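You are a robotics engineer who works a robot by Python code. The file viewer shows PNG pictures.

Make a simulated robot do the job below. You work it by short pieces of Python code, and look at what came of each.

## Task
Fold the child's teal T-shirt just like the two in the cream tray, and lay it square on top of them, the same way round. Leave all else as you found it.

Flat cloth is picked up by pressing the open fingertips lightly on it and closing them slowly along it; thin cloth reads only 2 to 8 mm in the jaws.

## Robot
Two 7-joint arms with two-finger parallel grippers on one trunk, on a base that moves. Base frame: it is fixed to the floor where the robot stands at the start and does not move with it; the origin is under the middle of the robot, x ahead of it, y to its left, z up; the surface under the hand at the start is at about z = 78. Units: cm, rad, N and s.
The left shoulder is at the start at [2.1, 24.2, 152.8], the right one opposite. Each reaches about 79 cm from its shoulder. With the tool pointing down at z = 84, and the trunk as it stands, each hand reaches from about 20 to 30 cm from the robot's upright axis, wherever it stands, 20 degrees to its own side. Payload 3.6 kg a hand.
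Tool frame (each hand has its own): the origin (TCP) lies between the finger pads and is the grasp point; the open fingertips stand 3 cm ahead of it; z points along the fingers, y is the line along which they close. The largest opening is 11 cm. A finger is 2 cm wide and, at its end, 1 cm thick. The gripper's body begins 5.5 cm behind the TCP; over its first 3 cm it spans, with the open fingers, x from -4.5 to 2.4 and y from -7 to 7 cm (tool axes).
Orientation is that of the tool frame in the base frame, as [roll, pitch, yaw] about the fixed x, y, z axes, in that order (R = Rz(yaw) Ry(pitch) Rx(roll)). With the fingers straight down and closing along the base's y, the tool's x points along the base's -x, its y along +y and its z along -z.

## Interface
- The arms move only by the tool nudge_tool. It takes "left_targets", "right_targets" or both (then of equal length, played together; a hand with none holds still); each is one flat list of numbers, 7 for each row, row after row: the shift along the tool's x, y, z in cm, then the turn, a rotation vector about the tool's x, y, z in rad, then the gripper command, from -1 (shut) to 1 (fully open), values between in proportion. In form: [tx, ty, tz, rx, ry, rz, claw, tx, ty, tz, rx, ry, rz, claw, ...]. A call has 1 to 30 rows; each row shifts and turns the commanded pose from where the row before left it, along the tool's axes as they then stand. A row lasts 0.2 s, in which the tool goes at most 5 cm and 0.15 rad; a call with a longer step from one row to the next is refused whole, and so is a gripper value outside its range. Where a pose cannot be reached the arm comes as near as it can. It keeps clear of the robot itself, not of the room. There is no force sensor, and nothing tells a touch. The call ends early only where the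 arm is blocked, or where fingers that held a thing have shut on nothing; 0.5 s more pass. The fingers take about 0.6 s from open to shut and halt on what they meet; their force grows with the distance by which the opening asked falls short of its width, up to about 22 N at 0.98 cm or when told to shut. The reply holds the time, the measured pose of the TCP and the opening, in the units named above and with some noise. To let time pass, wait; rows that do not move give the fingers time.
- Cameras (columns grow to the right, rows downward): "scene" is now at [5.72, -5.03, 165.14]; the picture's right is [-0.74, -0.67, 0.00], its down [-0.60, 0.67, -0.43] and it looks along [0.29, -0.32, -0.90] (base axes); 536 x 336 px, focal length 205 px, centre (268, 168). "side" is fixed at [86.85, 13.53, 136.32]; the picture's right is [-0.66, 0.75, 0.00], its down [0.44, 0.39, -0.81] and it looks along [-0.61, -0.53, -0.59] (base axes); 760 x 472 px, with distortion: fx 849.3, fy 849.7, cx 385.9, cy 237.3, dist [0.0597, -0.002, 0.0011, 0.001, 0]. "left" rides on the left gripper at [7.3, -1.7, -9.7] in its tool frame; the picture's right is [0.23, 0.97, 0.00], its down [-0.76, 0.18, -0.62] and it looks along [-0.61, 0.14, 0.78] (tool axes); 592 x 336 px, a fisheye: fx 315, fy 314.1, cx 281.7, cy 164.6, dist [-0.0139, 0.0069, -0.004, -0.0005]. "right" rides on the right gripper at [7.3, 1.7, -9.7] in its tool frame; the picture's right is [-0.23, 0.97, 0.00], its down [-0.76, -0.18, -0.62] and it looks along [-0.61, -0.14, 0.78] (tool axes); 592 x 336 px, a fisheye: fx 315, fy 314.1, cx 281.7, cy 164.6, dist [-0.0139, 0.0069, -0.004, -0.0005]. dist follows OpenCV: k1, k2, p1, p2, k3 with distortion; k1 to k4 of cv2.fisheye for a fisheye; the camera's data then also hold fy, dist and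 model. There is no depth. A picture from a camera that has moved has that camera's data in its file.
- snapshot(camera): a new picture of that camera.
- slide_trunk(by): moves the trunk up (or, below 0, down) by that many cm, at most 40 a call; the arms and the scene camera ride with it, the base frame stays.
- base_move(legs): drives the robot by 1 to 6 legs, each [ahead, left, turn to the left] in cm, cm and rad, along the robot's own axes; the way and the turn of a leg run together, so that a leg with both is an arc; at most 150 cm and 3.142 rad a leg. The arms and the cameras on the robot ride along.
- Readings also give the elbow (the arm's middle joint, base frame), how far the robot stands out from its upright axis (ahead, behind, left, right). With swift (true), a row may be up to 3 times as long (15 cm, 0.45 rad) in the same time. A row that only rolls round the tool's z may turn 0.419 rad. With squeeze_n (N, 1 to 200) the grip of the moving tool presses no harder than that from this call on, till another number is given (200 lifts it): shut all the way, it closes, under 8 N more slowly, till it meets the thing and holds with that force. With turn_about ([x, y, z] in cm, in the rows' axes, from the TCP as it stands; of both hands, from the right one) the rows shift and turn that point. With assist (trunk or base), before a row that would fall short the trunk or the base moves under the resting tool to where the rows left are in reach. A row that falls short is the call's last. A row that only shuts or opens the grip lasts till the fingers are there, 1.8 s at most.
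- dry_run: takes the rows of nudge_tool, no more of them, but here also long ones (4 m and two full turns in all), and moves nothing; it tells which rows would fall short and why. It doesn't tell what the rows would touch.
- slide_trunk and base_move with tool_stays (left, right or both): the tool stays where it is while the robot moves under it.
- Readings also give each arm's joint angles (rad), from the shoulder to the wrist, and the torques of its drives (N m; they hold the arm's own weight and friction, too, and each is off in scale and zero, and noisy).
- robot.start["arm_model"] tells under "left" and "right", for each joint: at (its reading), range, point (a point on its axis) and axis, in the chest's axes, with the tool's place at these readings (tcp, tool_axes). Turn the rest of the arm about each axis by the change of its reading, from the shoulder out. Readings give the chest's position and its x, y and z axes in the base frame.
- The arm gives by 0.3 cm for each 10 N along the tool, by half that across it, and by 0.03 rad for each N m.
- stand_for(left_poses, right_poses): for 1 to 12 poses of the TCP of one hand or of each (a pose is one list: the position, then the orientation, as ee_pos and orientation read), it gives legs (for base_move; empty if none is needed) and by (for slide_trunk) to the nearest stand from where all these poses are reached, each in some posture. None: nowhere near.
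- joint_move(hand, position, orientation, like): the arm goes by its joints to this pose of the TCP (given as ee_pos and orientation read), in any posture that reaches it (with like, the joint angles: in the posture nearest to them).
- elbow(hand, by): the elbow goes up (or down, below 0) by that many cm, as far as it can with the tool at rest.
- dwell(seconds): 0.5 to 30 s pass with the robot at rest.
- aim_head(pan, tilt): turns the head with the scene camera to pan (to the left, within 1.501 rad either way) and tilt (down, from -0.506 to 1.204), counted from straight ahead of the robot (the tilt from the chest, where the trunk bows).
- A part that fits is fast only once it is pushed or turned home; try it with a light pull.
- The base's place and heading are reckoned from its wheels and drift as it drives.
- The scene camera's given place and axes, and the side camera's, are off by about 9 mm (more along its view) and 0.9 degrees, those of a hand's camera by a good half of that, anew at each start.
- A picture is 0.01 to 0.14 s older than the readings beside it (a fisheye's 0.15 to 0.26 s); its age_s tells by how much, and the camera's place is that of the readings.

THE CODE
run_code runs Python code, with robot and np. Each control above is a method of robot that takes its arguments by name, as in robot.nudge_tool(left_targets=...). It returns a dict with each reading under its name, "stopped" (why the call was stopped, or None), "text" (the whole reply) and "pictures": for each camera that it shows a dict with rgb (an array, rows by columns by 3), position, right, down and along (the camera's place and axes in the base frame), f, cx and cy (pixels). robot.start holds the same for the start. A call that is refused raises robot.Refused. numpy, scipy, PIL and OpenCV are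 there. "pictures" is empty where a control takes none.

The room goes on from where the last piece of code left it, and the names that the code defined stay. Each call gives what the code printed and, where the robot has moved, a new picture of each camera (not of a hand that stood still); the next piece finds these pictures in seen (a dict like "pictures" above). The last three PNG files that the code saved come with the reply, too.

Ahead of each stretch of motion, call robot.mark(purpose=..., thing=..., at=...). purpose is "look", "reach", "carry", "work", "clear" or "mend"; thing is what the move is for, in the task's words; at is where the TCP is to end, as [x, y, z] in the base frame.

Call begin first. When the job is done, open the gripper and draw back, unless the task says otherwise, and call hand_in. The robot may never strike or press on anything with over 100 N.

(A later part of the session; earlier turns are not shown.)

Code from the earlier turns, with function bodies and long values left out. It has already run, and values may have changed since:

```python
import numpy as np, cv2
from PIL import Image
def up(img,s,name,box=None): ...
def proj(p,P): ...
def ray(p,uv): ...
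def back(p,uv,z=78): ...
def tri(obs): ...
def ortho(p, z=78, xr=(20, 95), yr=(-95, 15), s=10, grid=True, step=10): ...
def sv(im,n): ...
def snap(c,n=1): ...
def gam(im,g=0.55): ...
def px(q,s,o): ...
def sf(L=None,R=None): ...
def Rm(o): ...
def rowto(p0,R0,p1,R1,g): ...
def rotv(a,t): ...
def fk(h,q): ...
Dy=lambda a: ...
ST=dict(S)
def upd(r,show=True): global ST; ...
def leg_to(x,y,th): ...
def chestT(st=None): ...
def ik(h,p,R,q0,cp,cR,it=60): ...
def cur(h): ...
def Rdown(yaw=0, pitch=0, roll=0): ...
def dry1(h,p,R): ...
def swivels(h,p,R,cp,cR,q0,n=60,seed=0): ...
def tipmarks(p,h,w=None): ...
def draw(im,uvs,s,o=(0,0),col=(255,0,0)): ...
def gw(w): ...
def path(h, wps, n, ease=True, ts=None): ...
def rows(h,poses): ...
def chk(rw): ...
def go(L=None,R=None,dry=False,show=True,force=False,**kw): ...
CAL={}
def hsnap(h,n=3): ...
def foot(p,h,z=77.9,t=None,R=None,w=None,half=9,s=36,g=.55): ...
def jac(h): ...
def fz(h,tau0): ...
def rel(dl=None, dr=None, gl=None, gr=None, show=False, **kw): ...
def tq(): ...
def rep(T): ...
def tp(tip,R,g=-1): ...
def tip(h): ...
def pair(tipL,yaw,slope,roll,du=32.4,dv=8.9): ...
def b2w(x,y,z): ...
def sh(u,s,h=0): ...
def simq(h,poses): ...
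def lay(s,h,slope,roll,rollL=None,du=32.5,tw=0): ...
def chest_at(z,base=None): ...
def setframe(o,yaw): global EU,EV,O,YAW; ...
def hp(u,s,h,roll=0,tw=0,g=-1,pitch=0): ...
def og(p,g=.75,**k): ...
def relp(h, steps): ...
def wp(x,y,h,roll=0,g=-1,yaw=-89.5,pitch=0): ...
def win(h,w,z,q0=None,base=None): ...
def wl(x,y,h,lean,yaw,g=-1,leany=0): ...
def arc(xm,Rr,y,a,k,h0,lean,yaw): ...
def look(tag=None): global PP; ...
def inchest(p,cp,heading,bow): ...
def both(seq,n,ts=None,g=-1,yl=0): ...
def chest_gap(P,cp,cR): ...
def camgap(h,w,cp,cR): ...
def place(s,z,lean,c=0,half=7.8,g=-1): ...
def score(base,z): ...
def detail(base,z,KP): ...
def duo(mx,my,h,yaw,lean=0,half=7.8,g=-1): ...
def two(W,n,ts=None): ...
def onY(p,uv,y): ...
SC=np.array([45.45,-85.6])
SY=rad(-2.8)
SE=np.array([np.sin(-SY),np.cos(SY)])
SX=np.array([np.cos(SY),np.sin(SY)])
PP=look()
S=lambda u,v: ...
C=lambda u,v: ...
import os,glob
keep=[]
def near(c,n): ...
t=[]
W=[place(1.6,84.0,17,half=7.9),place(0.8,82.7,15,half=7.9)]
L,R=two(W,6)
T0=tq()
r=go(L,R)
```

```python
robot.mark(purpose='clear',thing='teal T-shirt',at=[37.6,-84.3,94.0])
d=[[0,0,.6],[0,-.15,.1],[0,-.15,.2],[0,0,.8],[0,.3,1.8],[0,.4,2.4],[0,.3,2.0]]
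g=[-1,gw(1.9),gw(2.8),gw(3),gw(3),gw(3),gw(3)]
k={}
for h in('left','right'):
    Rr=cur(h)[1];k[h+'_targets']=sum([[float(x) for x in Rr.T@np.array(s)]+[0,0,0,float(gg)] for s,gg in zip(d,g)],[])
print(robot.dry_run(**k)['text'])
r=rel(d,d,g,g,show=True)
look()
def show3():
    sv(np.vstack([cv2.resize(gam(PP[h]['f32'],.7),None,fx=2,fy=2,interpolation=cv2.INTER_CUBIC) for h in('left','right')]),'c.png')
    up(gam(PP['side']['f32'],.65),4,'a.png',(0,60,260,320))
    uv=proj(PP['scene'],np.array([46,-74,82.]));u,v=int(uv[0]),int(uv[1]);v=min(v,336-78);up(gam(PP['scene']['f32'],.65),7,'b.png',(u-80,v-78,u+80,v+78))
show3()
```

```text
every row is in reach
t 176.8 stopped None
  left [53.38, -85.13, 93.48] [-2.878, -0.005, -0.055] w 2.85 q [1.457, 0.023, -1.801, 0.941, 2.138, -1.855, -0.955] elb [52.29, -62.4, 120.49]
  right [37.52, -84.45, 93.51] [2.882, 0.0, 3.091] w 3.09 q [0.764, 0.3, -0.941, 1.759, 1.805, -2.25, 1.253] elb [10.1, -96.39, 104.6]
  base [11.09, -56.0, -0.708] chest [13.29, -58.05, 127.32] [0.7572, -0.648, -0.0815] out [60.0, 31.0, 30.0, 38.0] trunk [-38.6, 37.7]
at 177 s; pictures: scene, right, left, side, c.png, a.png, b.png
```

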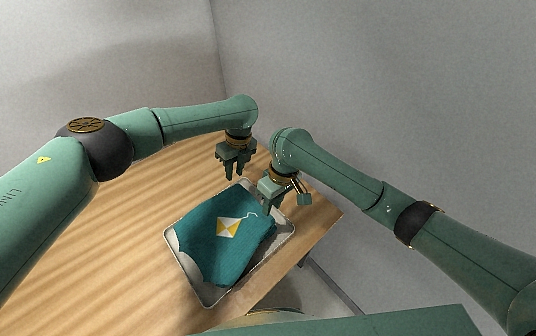

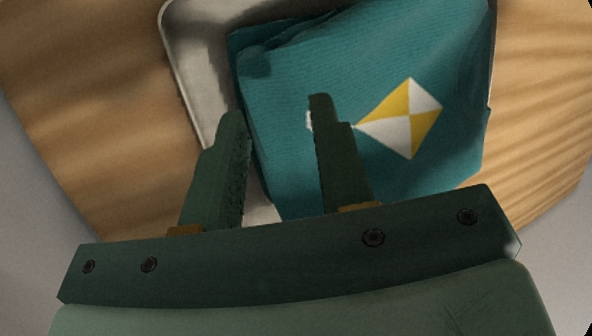

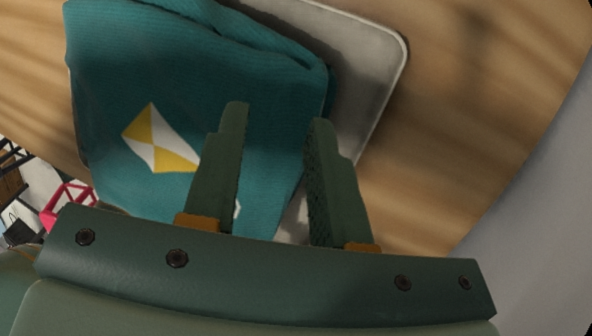

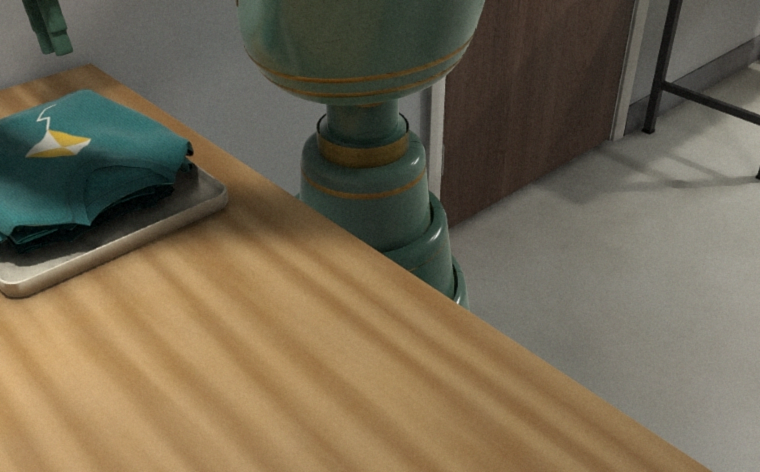

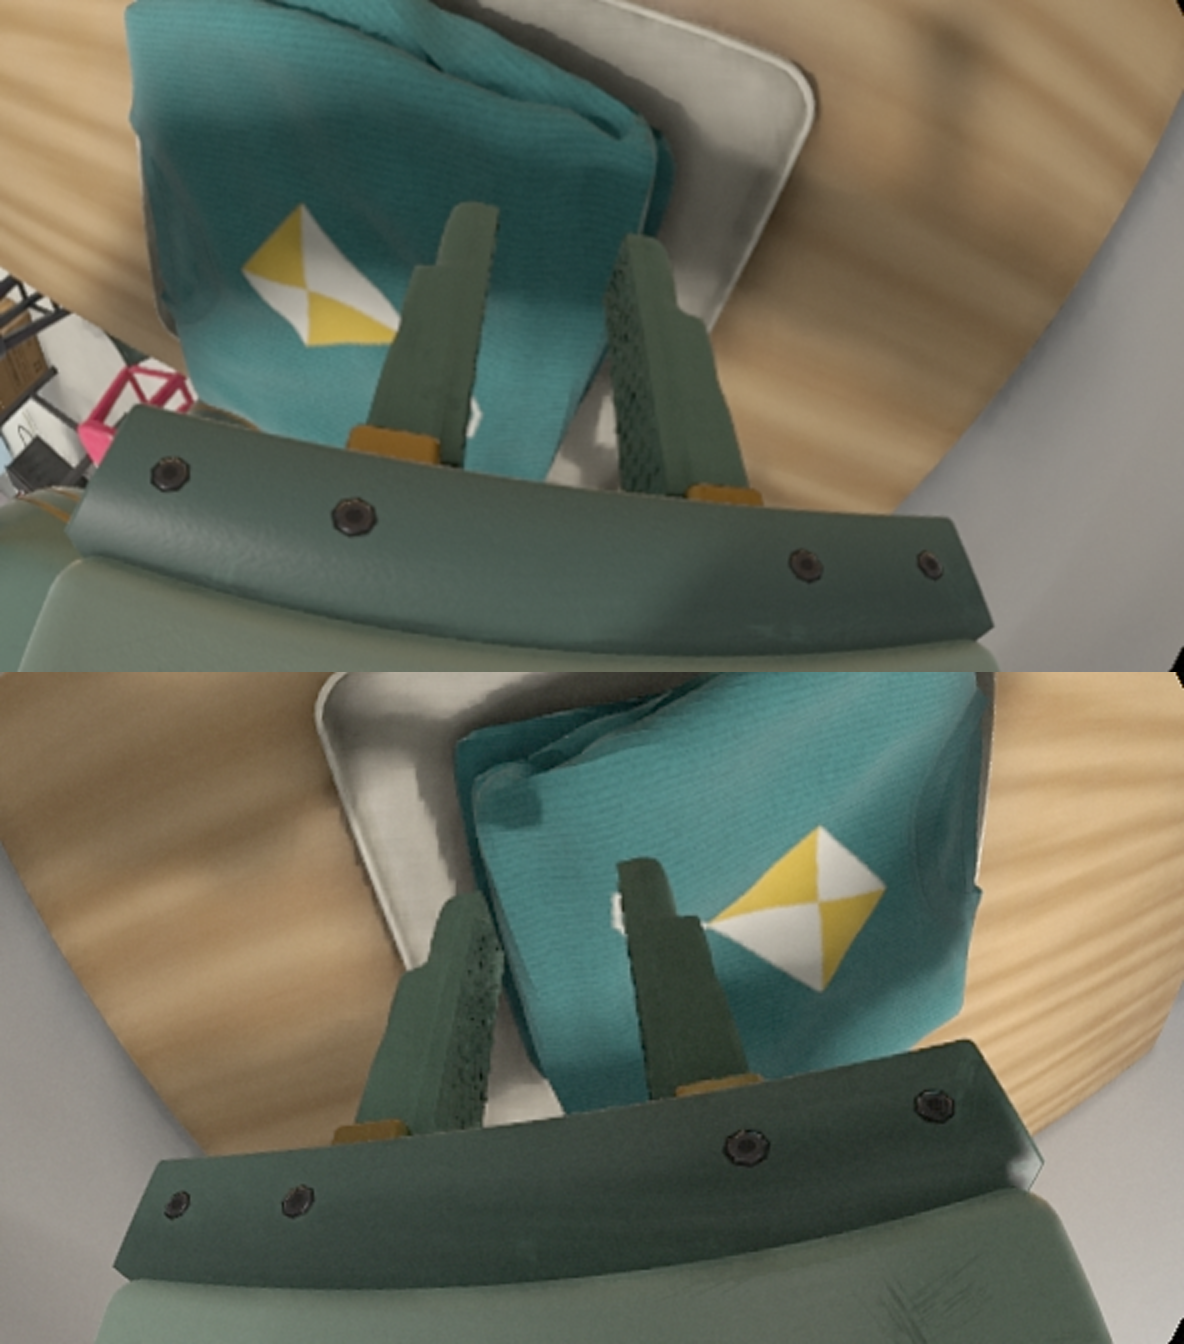

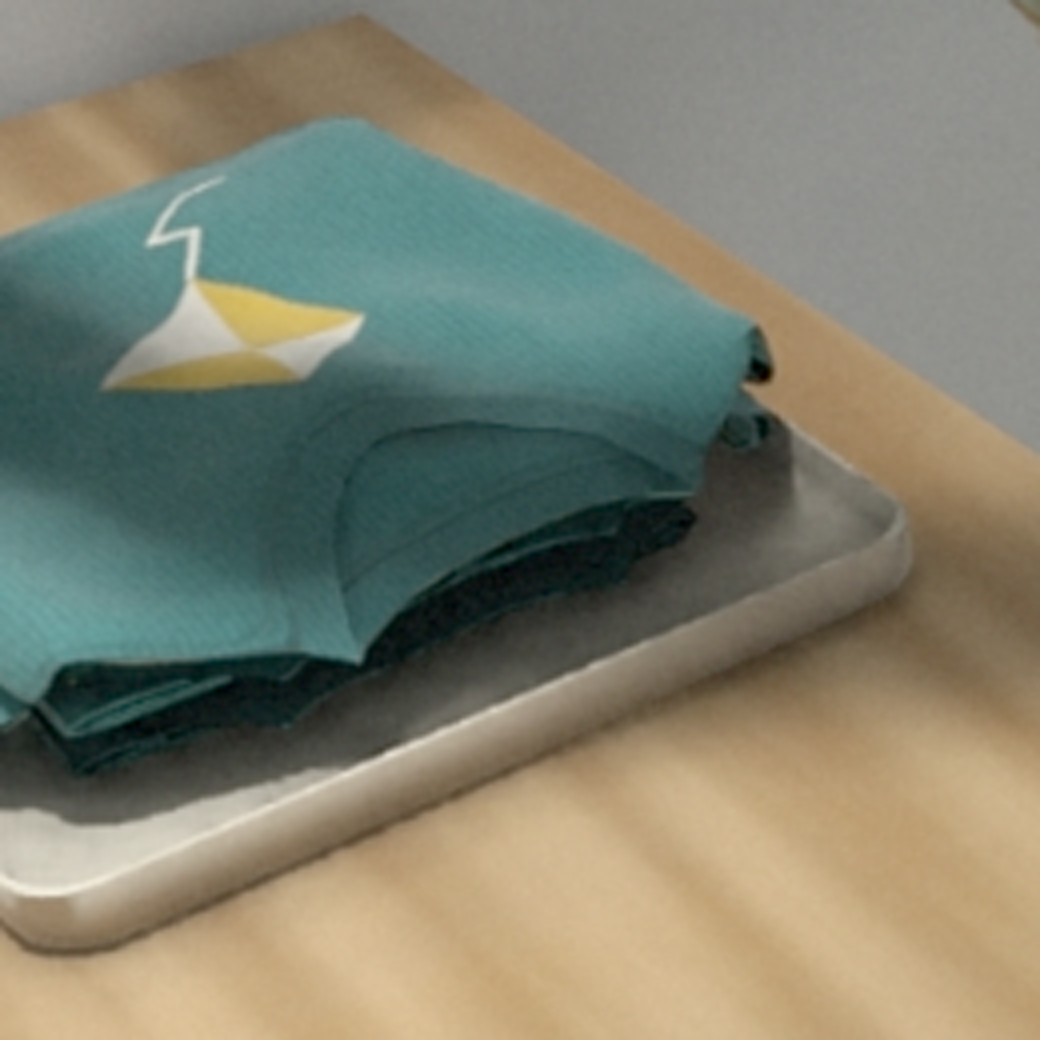

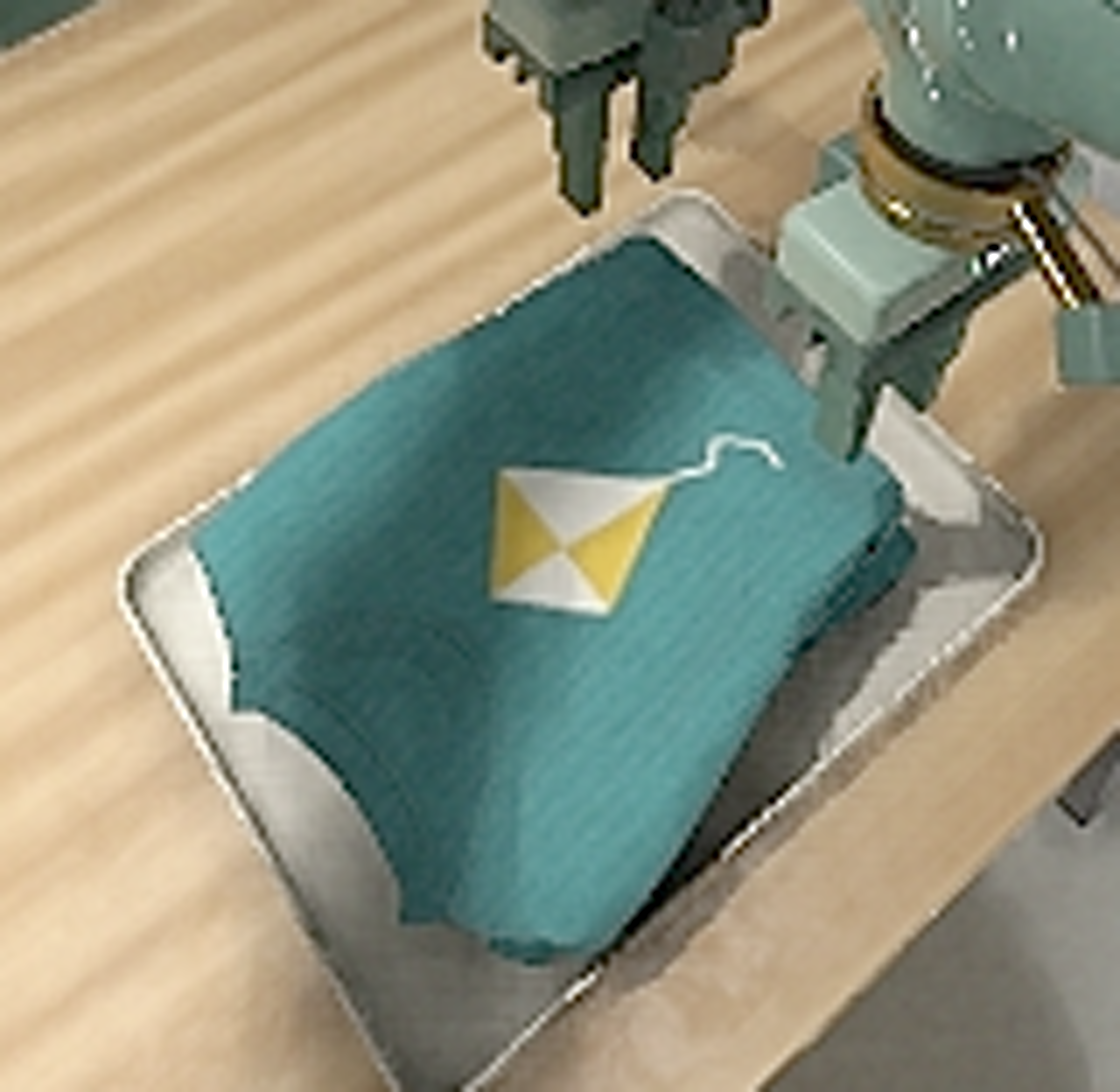

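```python
Lh=lambda u,v:(u/2-.25,v/2-.25); Rh=lambda u,v:(u/2-.25,(v-672)/2-.25)
S=lambda u,v:(u/4-.375,60+v/4-.375)
uv=proj(PP['scene'],np.array([46,-74,82.]));u0,v0=int(uv[0])-80,min(int(uv[1]),336-78)-78
C=lambda u,v:(u0+u/7-.43,v0+v/7-.43)
pts={'kiteC':((308,287),(819,902),(257,350),(562,550)),'kiteTop':((243,271),(885,887),(305,378),(492,598)),'kiteFar':((303,205),(822,990),(103,388),(500,468)),'kiteNear':((308,345),(820,826),(365,315),(610,612)),'kiteTail':(None,(708,925),(193,278),(668,483)),
'neckF':((131,118),(980,888),(360,662),(237,708)),'shF':((128,10),(963,1010),(35,705),(192,540))}
for k,(a,b,s_,c_) in pts.items():
    o=[(PP['left'],Lh(*a))] if a else []
    o+=[(PP['right'],Rh(*b))]
    X=tri(o)[0].round(1) if a else None
    X2,e=tri([(PP['side'],S(*s_)),(PP['scene'],C(*c_))]);print(k,'hands',X,'side/scene',X2.round(1),e[0])
for k,(s_,c_) in {'shN':((765,370),(595,950)),'hemN':((745,440),(535,962)),'neckN':((692,495),(402,918)),'foldN':((345,118),(900,490))}.items():
    X2,e=tri([(PP['side'],S(*s_)),(PP['scene'],C(*c_))]);print(k,X2.round(1),e[0])
ims=[og(PP[c],z=83,xr=(28,64),yr=(-92,-52),s=20,step=4) for c in('scene','side','left','right')]
sv(np.vstack([np.hstack(ims[:2]),np.hstack(ims[2:])]),'a.png')
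```

```text
kiteC hands [ 44.8 -72.8  84.5] side/scene [ 45.4 -73.8  84.5] [3.1 0.8]
kiteTop hands [ 44.9 -69.6  85.1] side/scene [ 45.7 -70.6  85. ] [3.4 0.8]
kiteFar hands [ 49.1 -73.1  85. ] side/scene [ 49.9 -74.3  85. ] [3.5 1. ]
kiteNear hands [ 41.3 -72.5  84.5] side/scene [ 42.  -73.5  84.4] [2.7 0.6]
kiteTail hands None side/scene [ 44.4 -78.8  84.7] [3.4 1. ]
neckF hands [ 49.9 -59.5  82.3] side/scene [ 50.8 -61.1  82. ] [3.4 0.6]
shF hands [ 56.2 -62.3  84.4] side/scene [ 58.  -63.7  83.1] [7.3 1.7]
shN [ 33.7 -65.4  82.1] [2.  0.1]
hemN [ 35.5 -63.8  81. ] [4.6 0.3]
neckN [ 39.6 -61.2  82.1] [2.4 0.2]
foldN [ 36.2 -84.5  85.5] [-3.3 -1. ]
at 177 s; pictures: a.png
```

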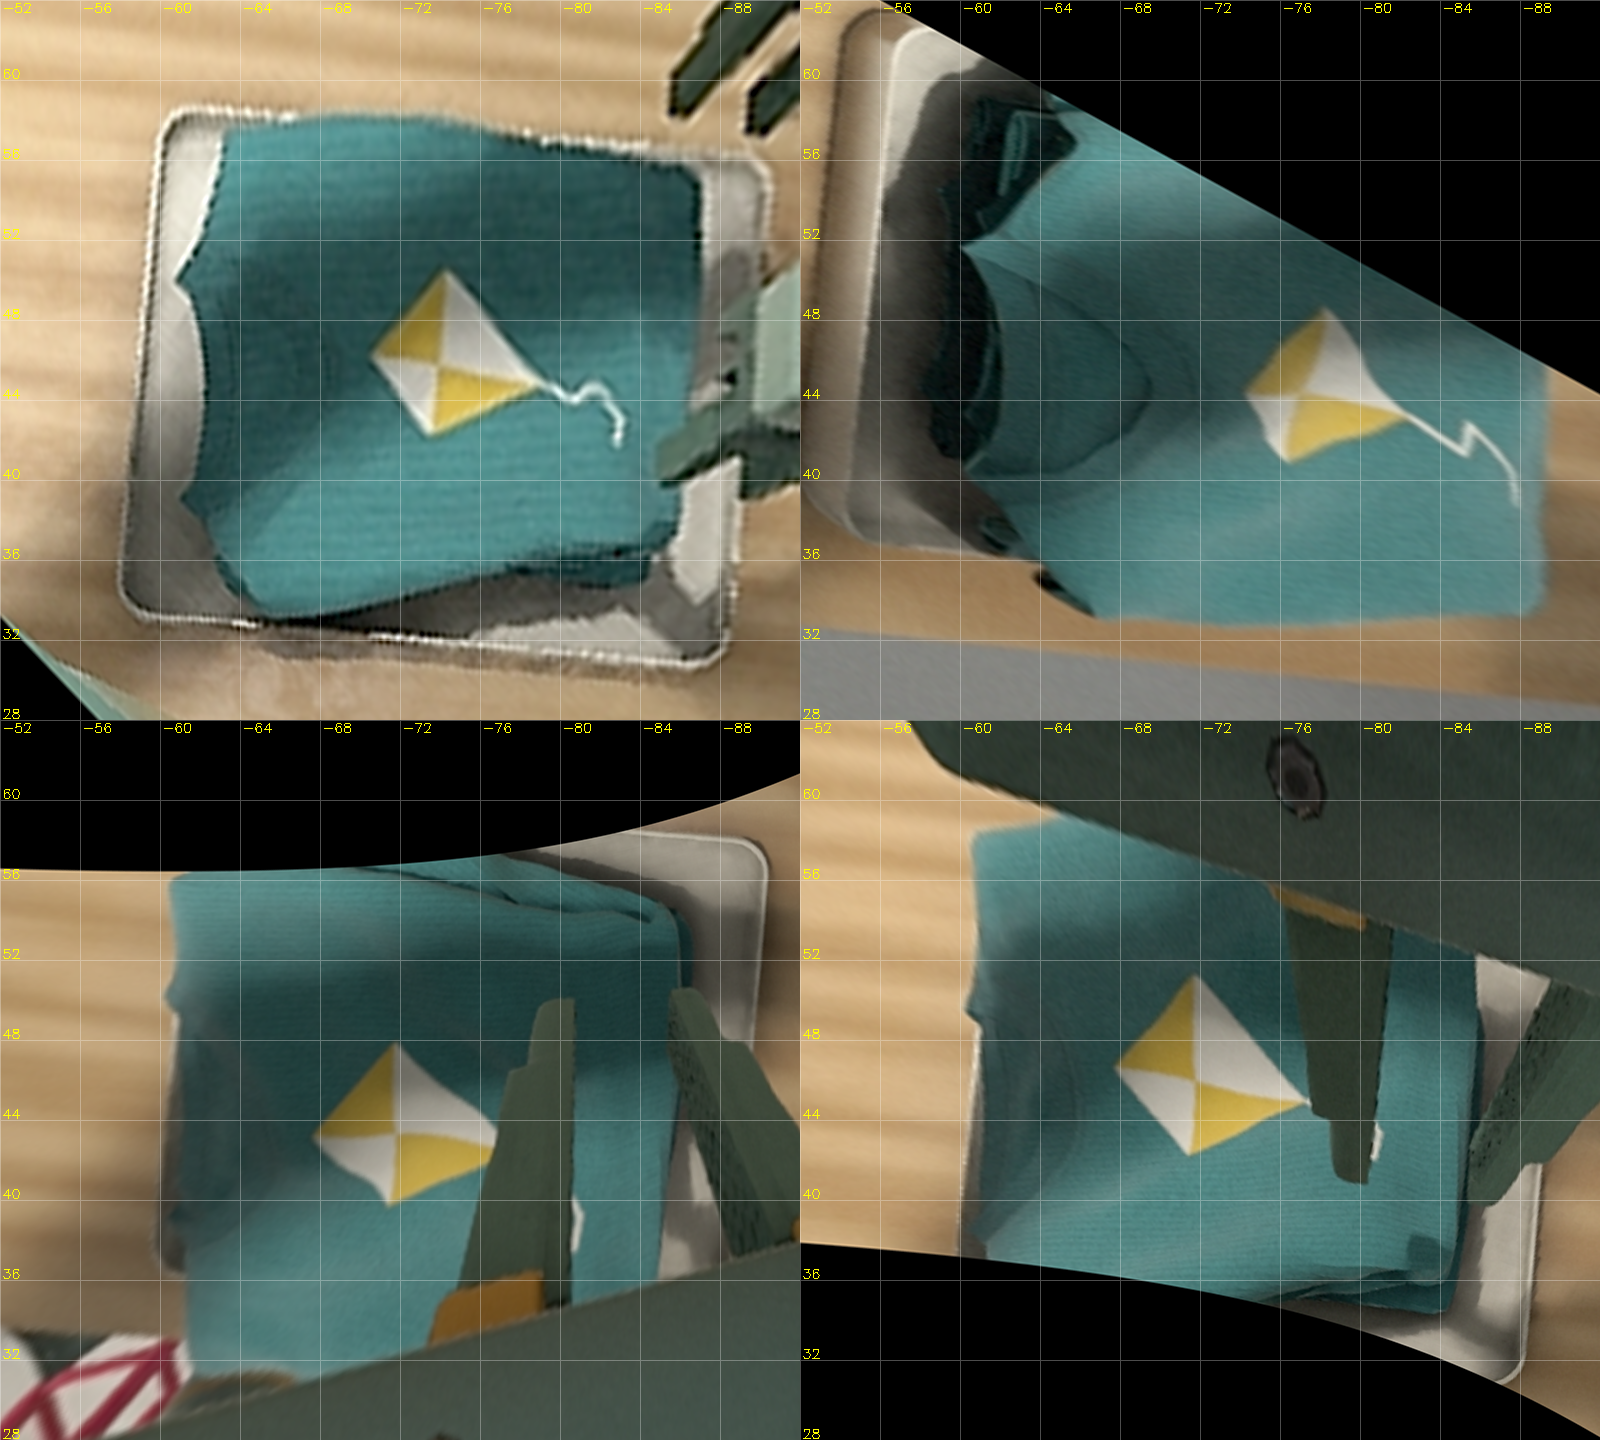

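```python
import json
def loadp(c,n):
    f=near(c,n);p=dict(PP[c]);im=np.array(Image.open(f).convert('RGB'));p['rgb']=im;p['f32']=im.astype(np.float32)
    j=f.replace('.png','.json')
    if os.path.exists(j):
        d=json.load(open(j))
        for k in('position','right','down','along'):
            if k in d:p[k]=np.array(d[k])
    return p
print(open(near('scene',465).replace('.png','.json')).read()[:600])
ims=[]
for n in(353,450,465):
    ims.append(np.hstack([og(loadp(c,n),z=79.5,xr=(28,68),yr=(-62,2),s=13,step=4) for c in('scene','side')]))
sv(np.vstack(ims),'a.png')
```

```text
{"position": [21.61, -45.28, 141.1], "right": [-0.1606, -0.987, 0.0001], "down": [-0.7732, 0.1258, -0.6216], "along": [0.6135, -0.0999, -0.7833], "f": 204.8, "cx": 268.0, "cy": 168.0, "age_s": 0.042}
at 177 s; pictures: a.png
```

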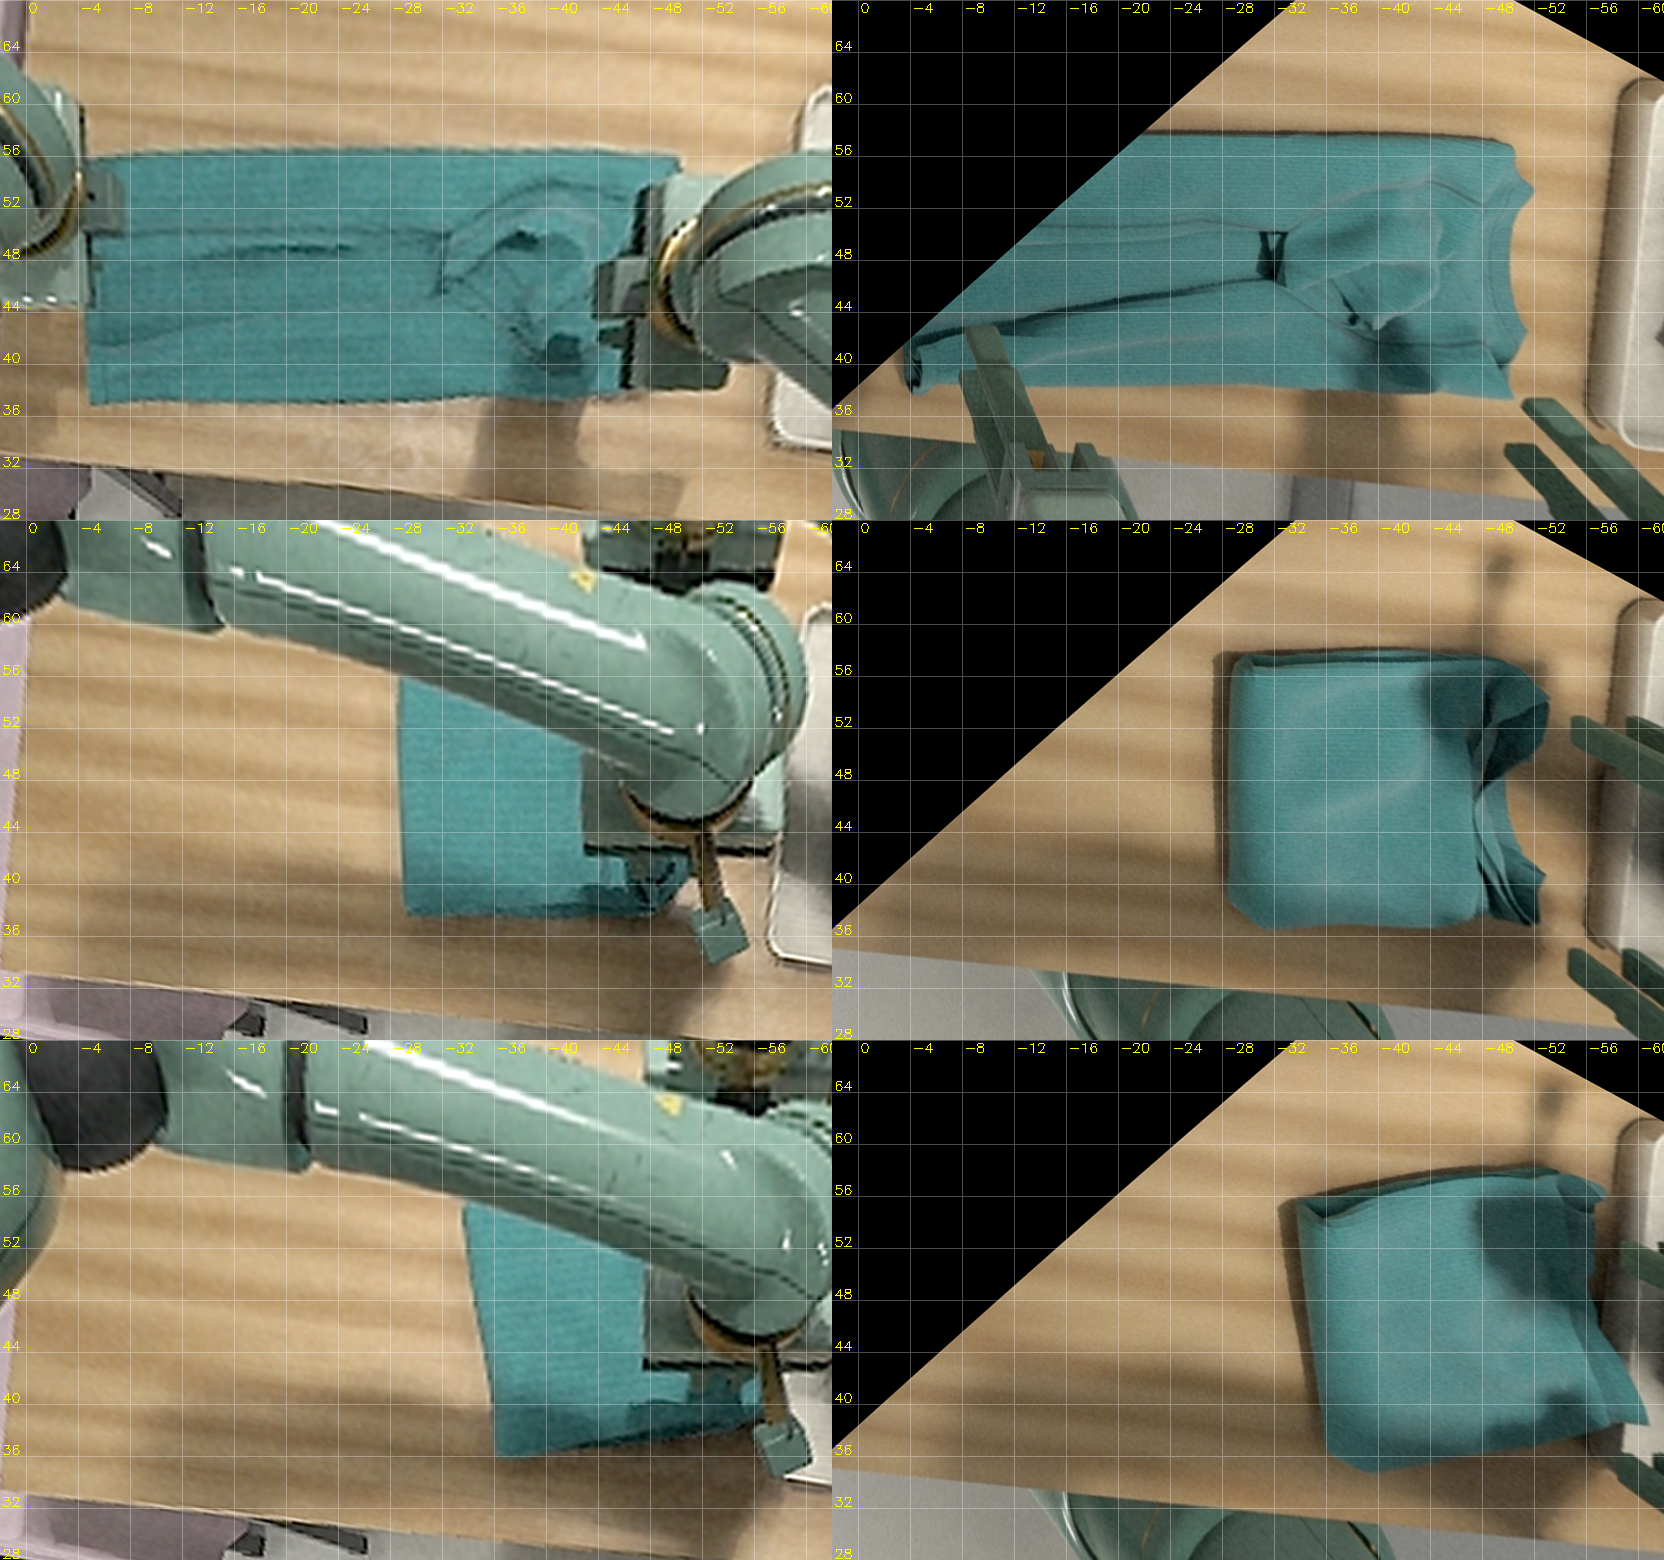

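```python
t=[]
for n,im in keep[:24]:
    im=cv2.resize(im,(456,283),interpolation=cv2.INTER_AREA);cv2.putText(im,n[:3],(400,20),0,.6,(255,0,0),2);t.append(im)
sv(np.vstack([np.hstack(t[i:i+4]) for i in range(0,24,4)]),'a.png')
t=[]
for n in(376,386,397,406,420,435,450,480,499,507):
    row=[]
    for c in('left','right'):
        im=np.array(Image.open(near(c,n)).convert('RGB'));im=gam(im.astype(np.float32),.7);im=cv2.resize(im,(474,269));cv2.putText(im,os.path.basename(near(c,n)),(320,20),0,.6,(255,0,0),2);row.append(im)
    t.append(np.hstack(row))
sv(np.vstack([np.hstack(t[i:i+2]) for i in range(0,10,2)]),'b.png')
```

```text
at 177 s; pictures: a.png, b.png
```

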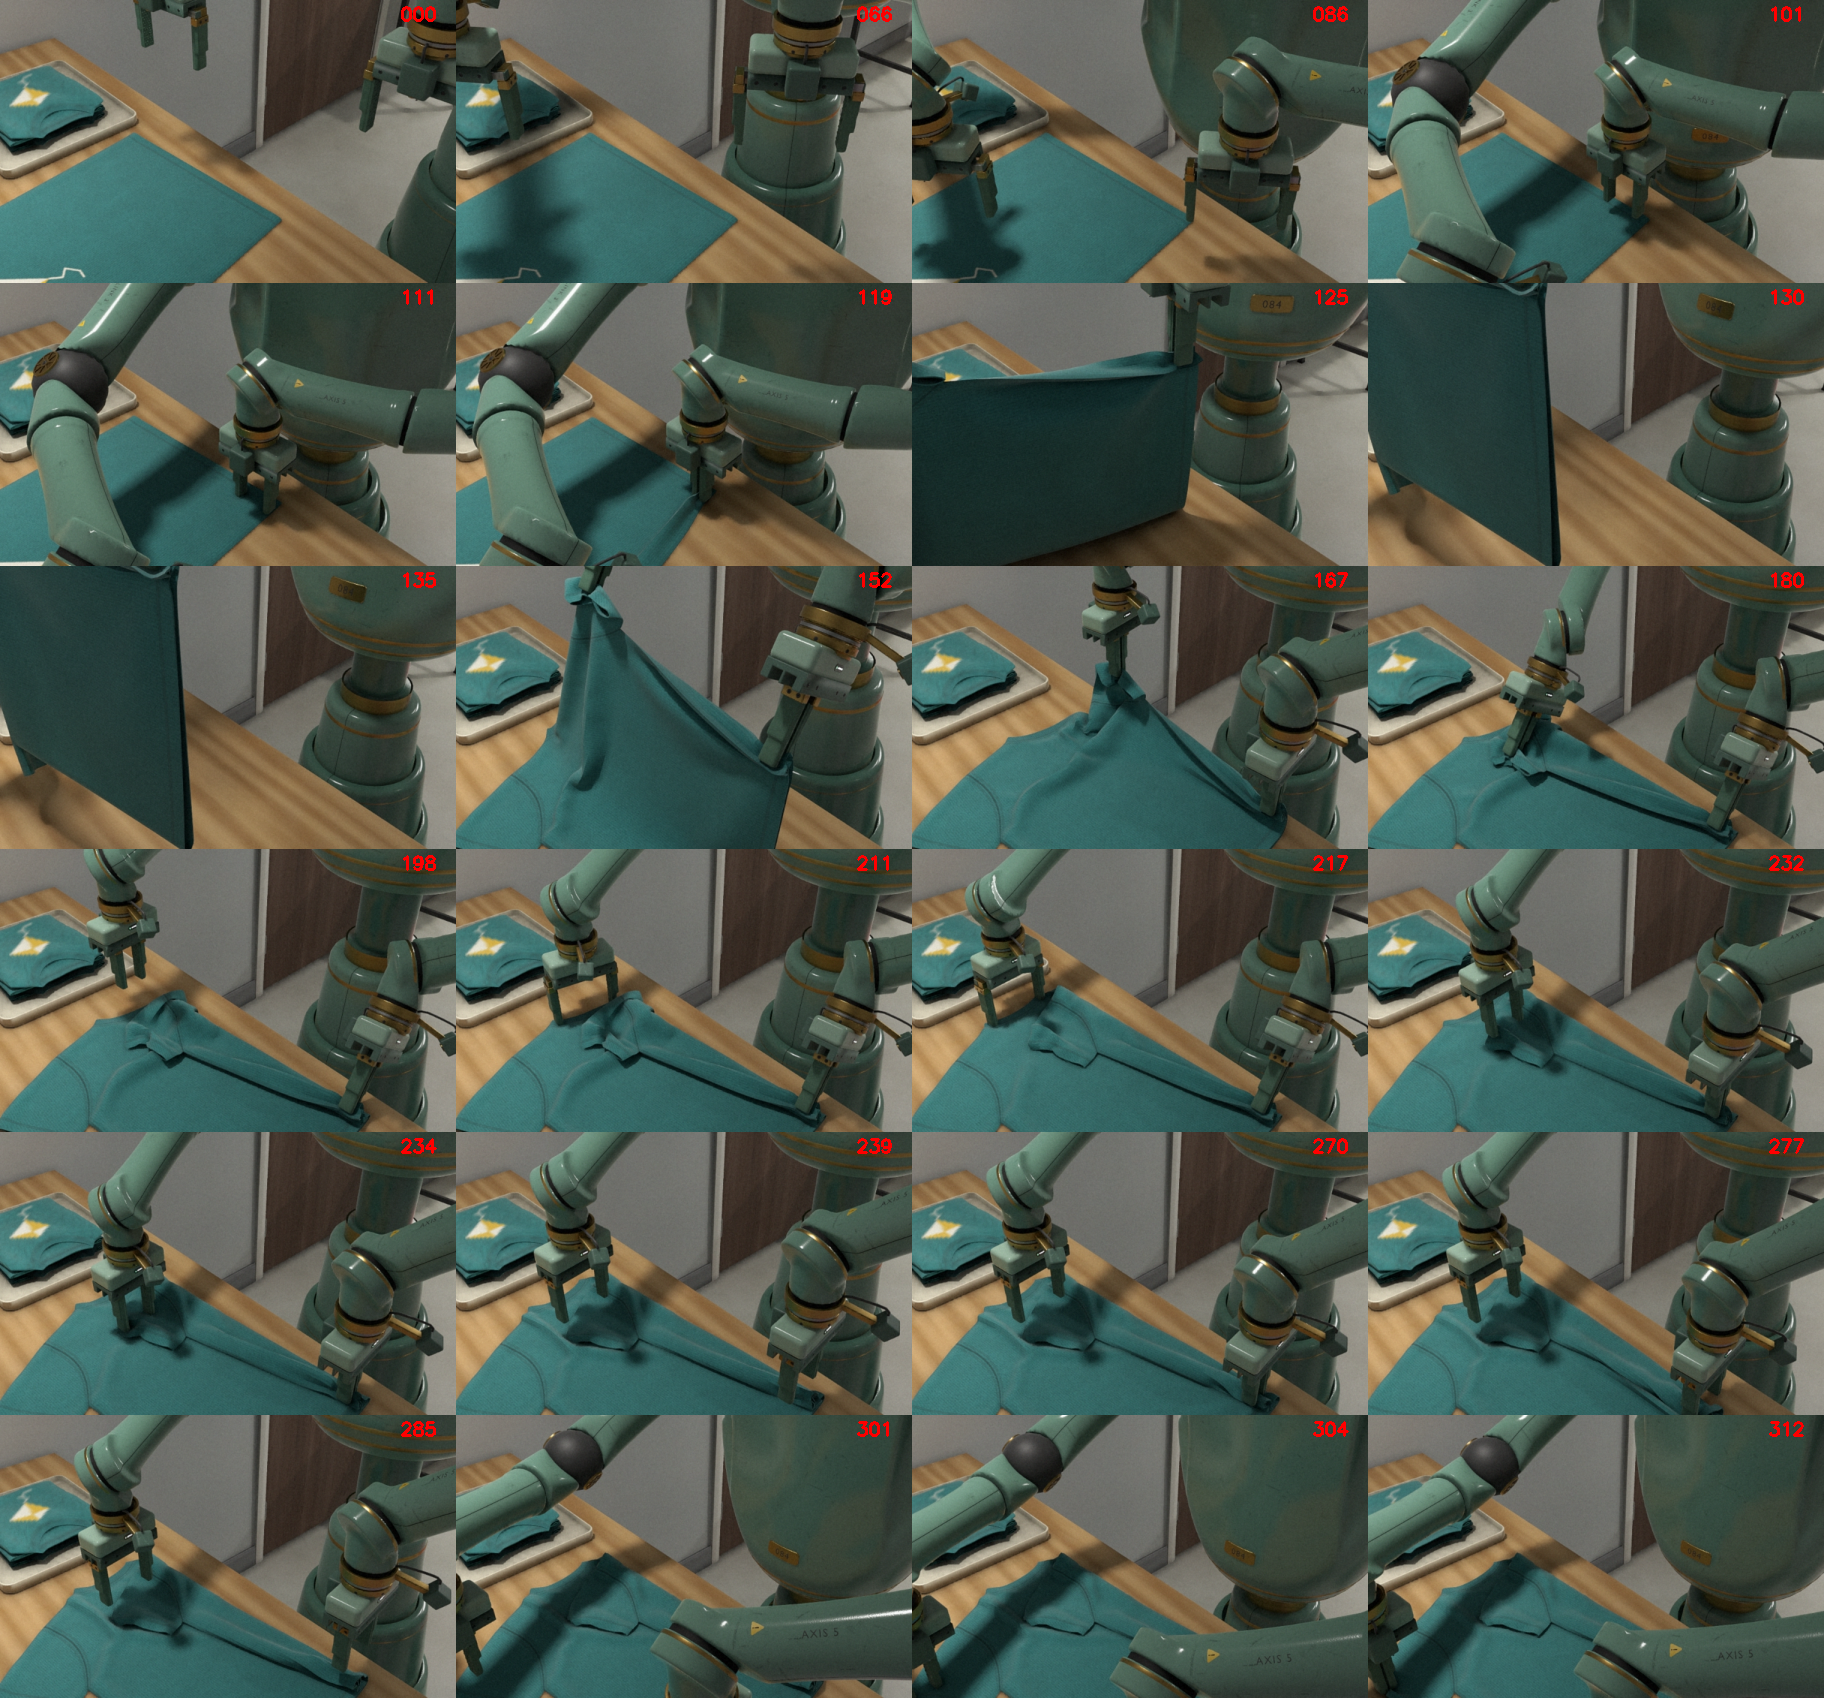

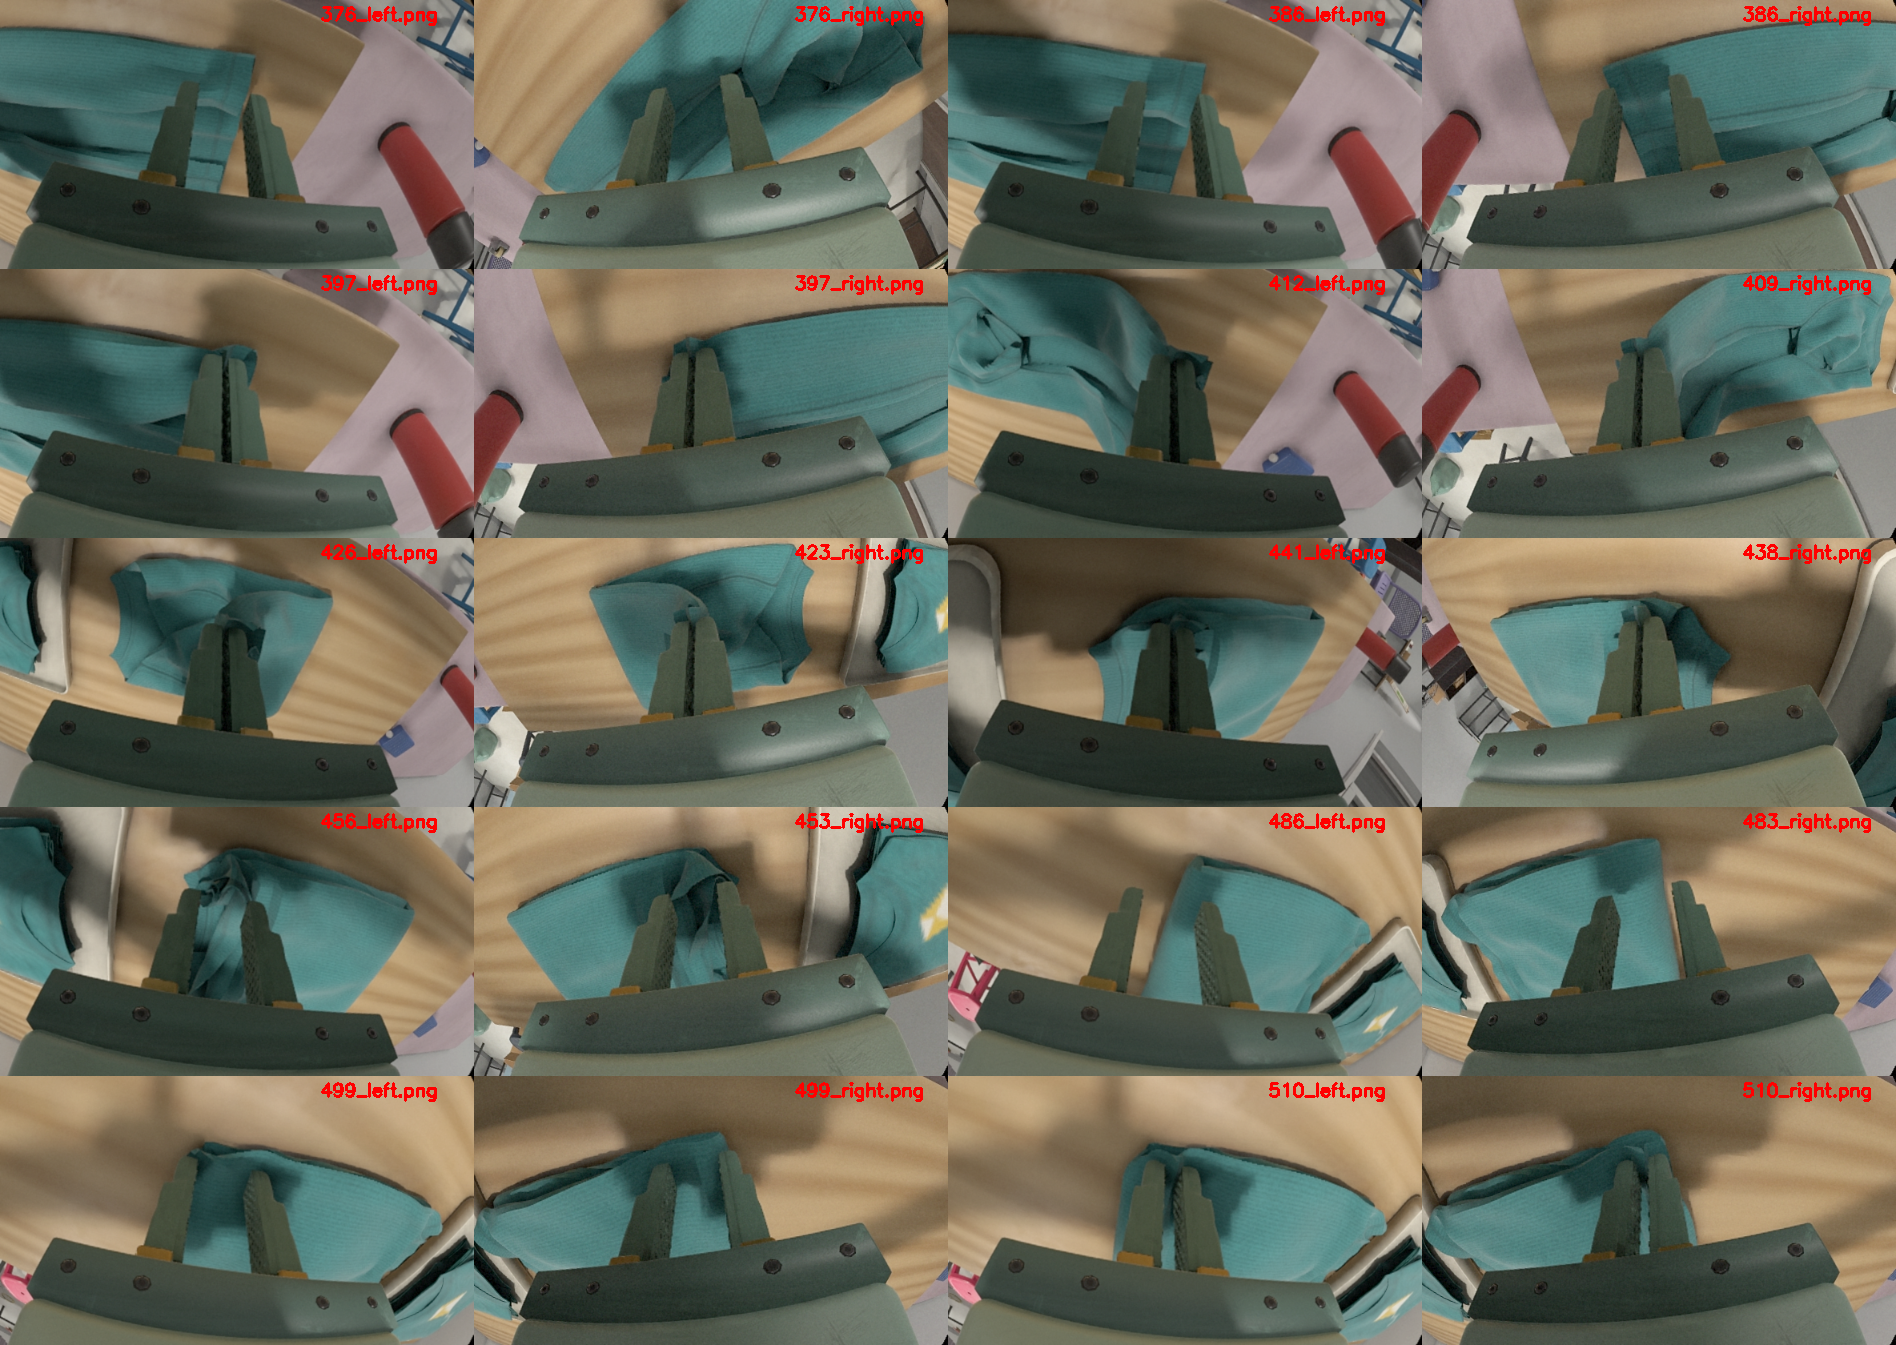

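```python
last=None
for f_ in sorted(glob.glob('pics/*_scene.json')):
    d=json.load(open(f_));p_=np.array(d['position']);a_=np.array(d['along'])
    if last is None or np.linalg.norm(p_-last)>1.5: print(os.path.basename(f_)[:3],p_.round(1),'az',round(float(np.arctan2(a_[1],a_[0])),2));last=p_
print(SC,SE,SX,SY,CAL)
```

```text
000 [  5.7  -5.  165.1] az -0.84
066 [ 17.5 -27.5 156.5] az -0.24
086 [ 23.5 -23.4 128.2] az -0.24
125 [ 18.6 -26.7 146.6] az -0.24
130 [ 20.2 -20.4 148.1] az -0.16
152 [ 19.  -20.2 156.2] az -0.16
301 [ 26.1 -20.7 129.9] az -0.16
316 [ 20.9 -20.4 144.9] az -0.16
376 [ 25.3 -20.6 131.6] az -0.16
403 [ 22.  -20.4 141.1] az -0.16
417 [ 21.6 -45.2 141.1] az -0.16
527 [ 20.  -57.5 141.1] az -0.16
557 [ 20.5 -65.3 141.2] az -0.81
[ 45.45 -85.6 ] [0.04884977 0.99880614] [ 0.99880614 -0.04884977] -0.048869219055841226 {'left': array([0.27759679, 0.17974823, 0.12824791]), 'right': array([ 0.10454802,  0.14673796, -0.27881211])}
at 177 s; pictures: none, as the robot has not moved
```

```python
def margins(base,z,KP,qL=None,qR=None):
    cp,cR=chest_at(z,base);out=[]
    qL=np.array(ST['left_joint angles'] if qL is None else qL);qR=np.array(ST['right_joint angles'] if qR is None else qR)
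    for a,b in KP:
        m={}
        for h,w,n in(('left',a,'L'),('right',b,'R')):
            if w is None: continue
            q,e,el=ik(h,w[0],w[1],qL if n=='L' else qR,cp,cR,40)
            if n=='L':qL=q
            else:qR=q;m['wall']=el[1]-(-104.5-.125*el[0])-7
            m['cam'+n]=camgap(h,w,cp,cR)-4;m['wr'+n]=chest_gap(w[0]-17*w[1][:,2],cp,cR)-7
            m[n+'4']=min((q[3]-.4)*10,(2.51-q[3])*15);m[n+'2']=(q[1]+.4)*15;m[n+'7']=(3-abs(q[6]))*10;m[n+'6']=(2.8-abs(q[5]))*10;m[n+'5']=(2.8-abs(q[4]))*10
            if e>.1:m['e'+n]=-e
        k=min(m,key=m.get);out.append((k,round(float(m[k]),1)))
    return out
def search(KP,xs,ys,ths,zs,top=6):
    res=[]
    for x in xs:
        for y in ys:
            if np.hypot(x-35,y)<32.5 or np.hypot(x-26,y+100)<33: continue
            for th in ths:
                for z in zs:
                    o=margins((x,y,th),z,KP);res.append((min(v for k,v in o),x,y,th,z,o))
    res.sort(key=lambda a:-a[0])
    for r_ in res[:top]:print(r_)
import time;t=time.time()
KP=[place(30,108,0,half=7.9),place(42,95,0,half=7.9),place(58,80.3,-15,half=7.9),place(48,86,0,half=7.9),place(37,79,0,half=7.9),place(50,96,0,half=7.9)]
search(KP,[4,8],[-48,-42,-36],[-.5,-.3],[127,133]);print(time.time()-t)
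W=place(1.9,82.9,0,half=7.9)
ims=[foot(PP[h],h,z=83,t=w[0],R=w[1],w=4.2) for h,w in zip(('left','right'),W)]
sv(np.hstack(ims),'a.png')
```

```text
(-12.5, 8, -36, -0.3, 127, [('R5', 3.7), ('camR', 3.8), ('eR', -12.5), ('camR', 4.8), ('L4', 5.9), ('camR', 2.8)])
(-17.7, 4, -36, -0.3, 127, [('R6', 4.0), ('R6', 4.5), ('eR', -17.7), ('R2', 4.8), ('L4', 3.2), ('R2', 3.8)])
(-18.9, 8, -36, -0.3, 133, [('R6', 4.2), ('R6', 4.8), ('eR', -18.9), ('R2', 5.3), ('L4', 0.6), ('R2', 4.4)])
(-22.1, 8, -36, -0.5, 127, [('R6', 4.0), ('camR', 3.4), ('eR', -22.1), ('R2', 2.5), ('R2', 6.8), ('R2', 1.1)])
(-25.0, 8, -42, -0.3, 127, [('camR', 3.9), ('camR', 2.7), ('eR', -25.0), ('R2', 2.7), ('camR', 7.0), ('R2', 1.3)])
(-26.7, 8, -36, -0.5, 133, [('R6', 3.9), ('R6', 4.8), ('eR', -26.7), ('R2', 2.3), ('L4', 5.7), ('R2', 1.3)])
0.8519656658172607
at 177 s; pictures: a.png
```

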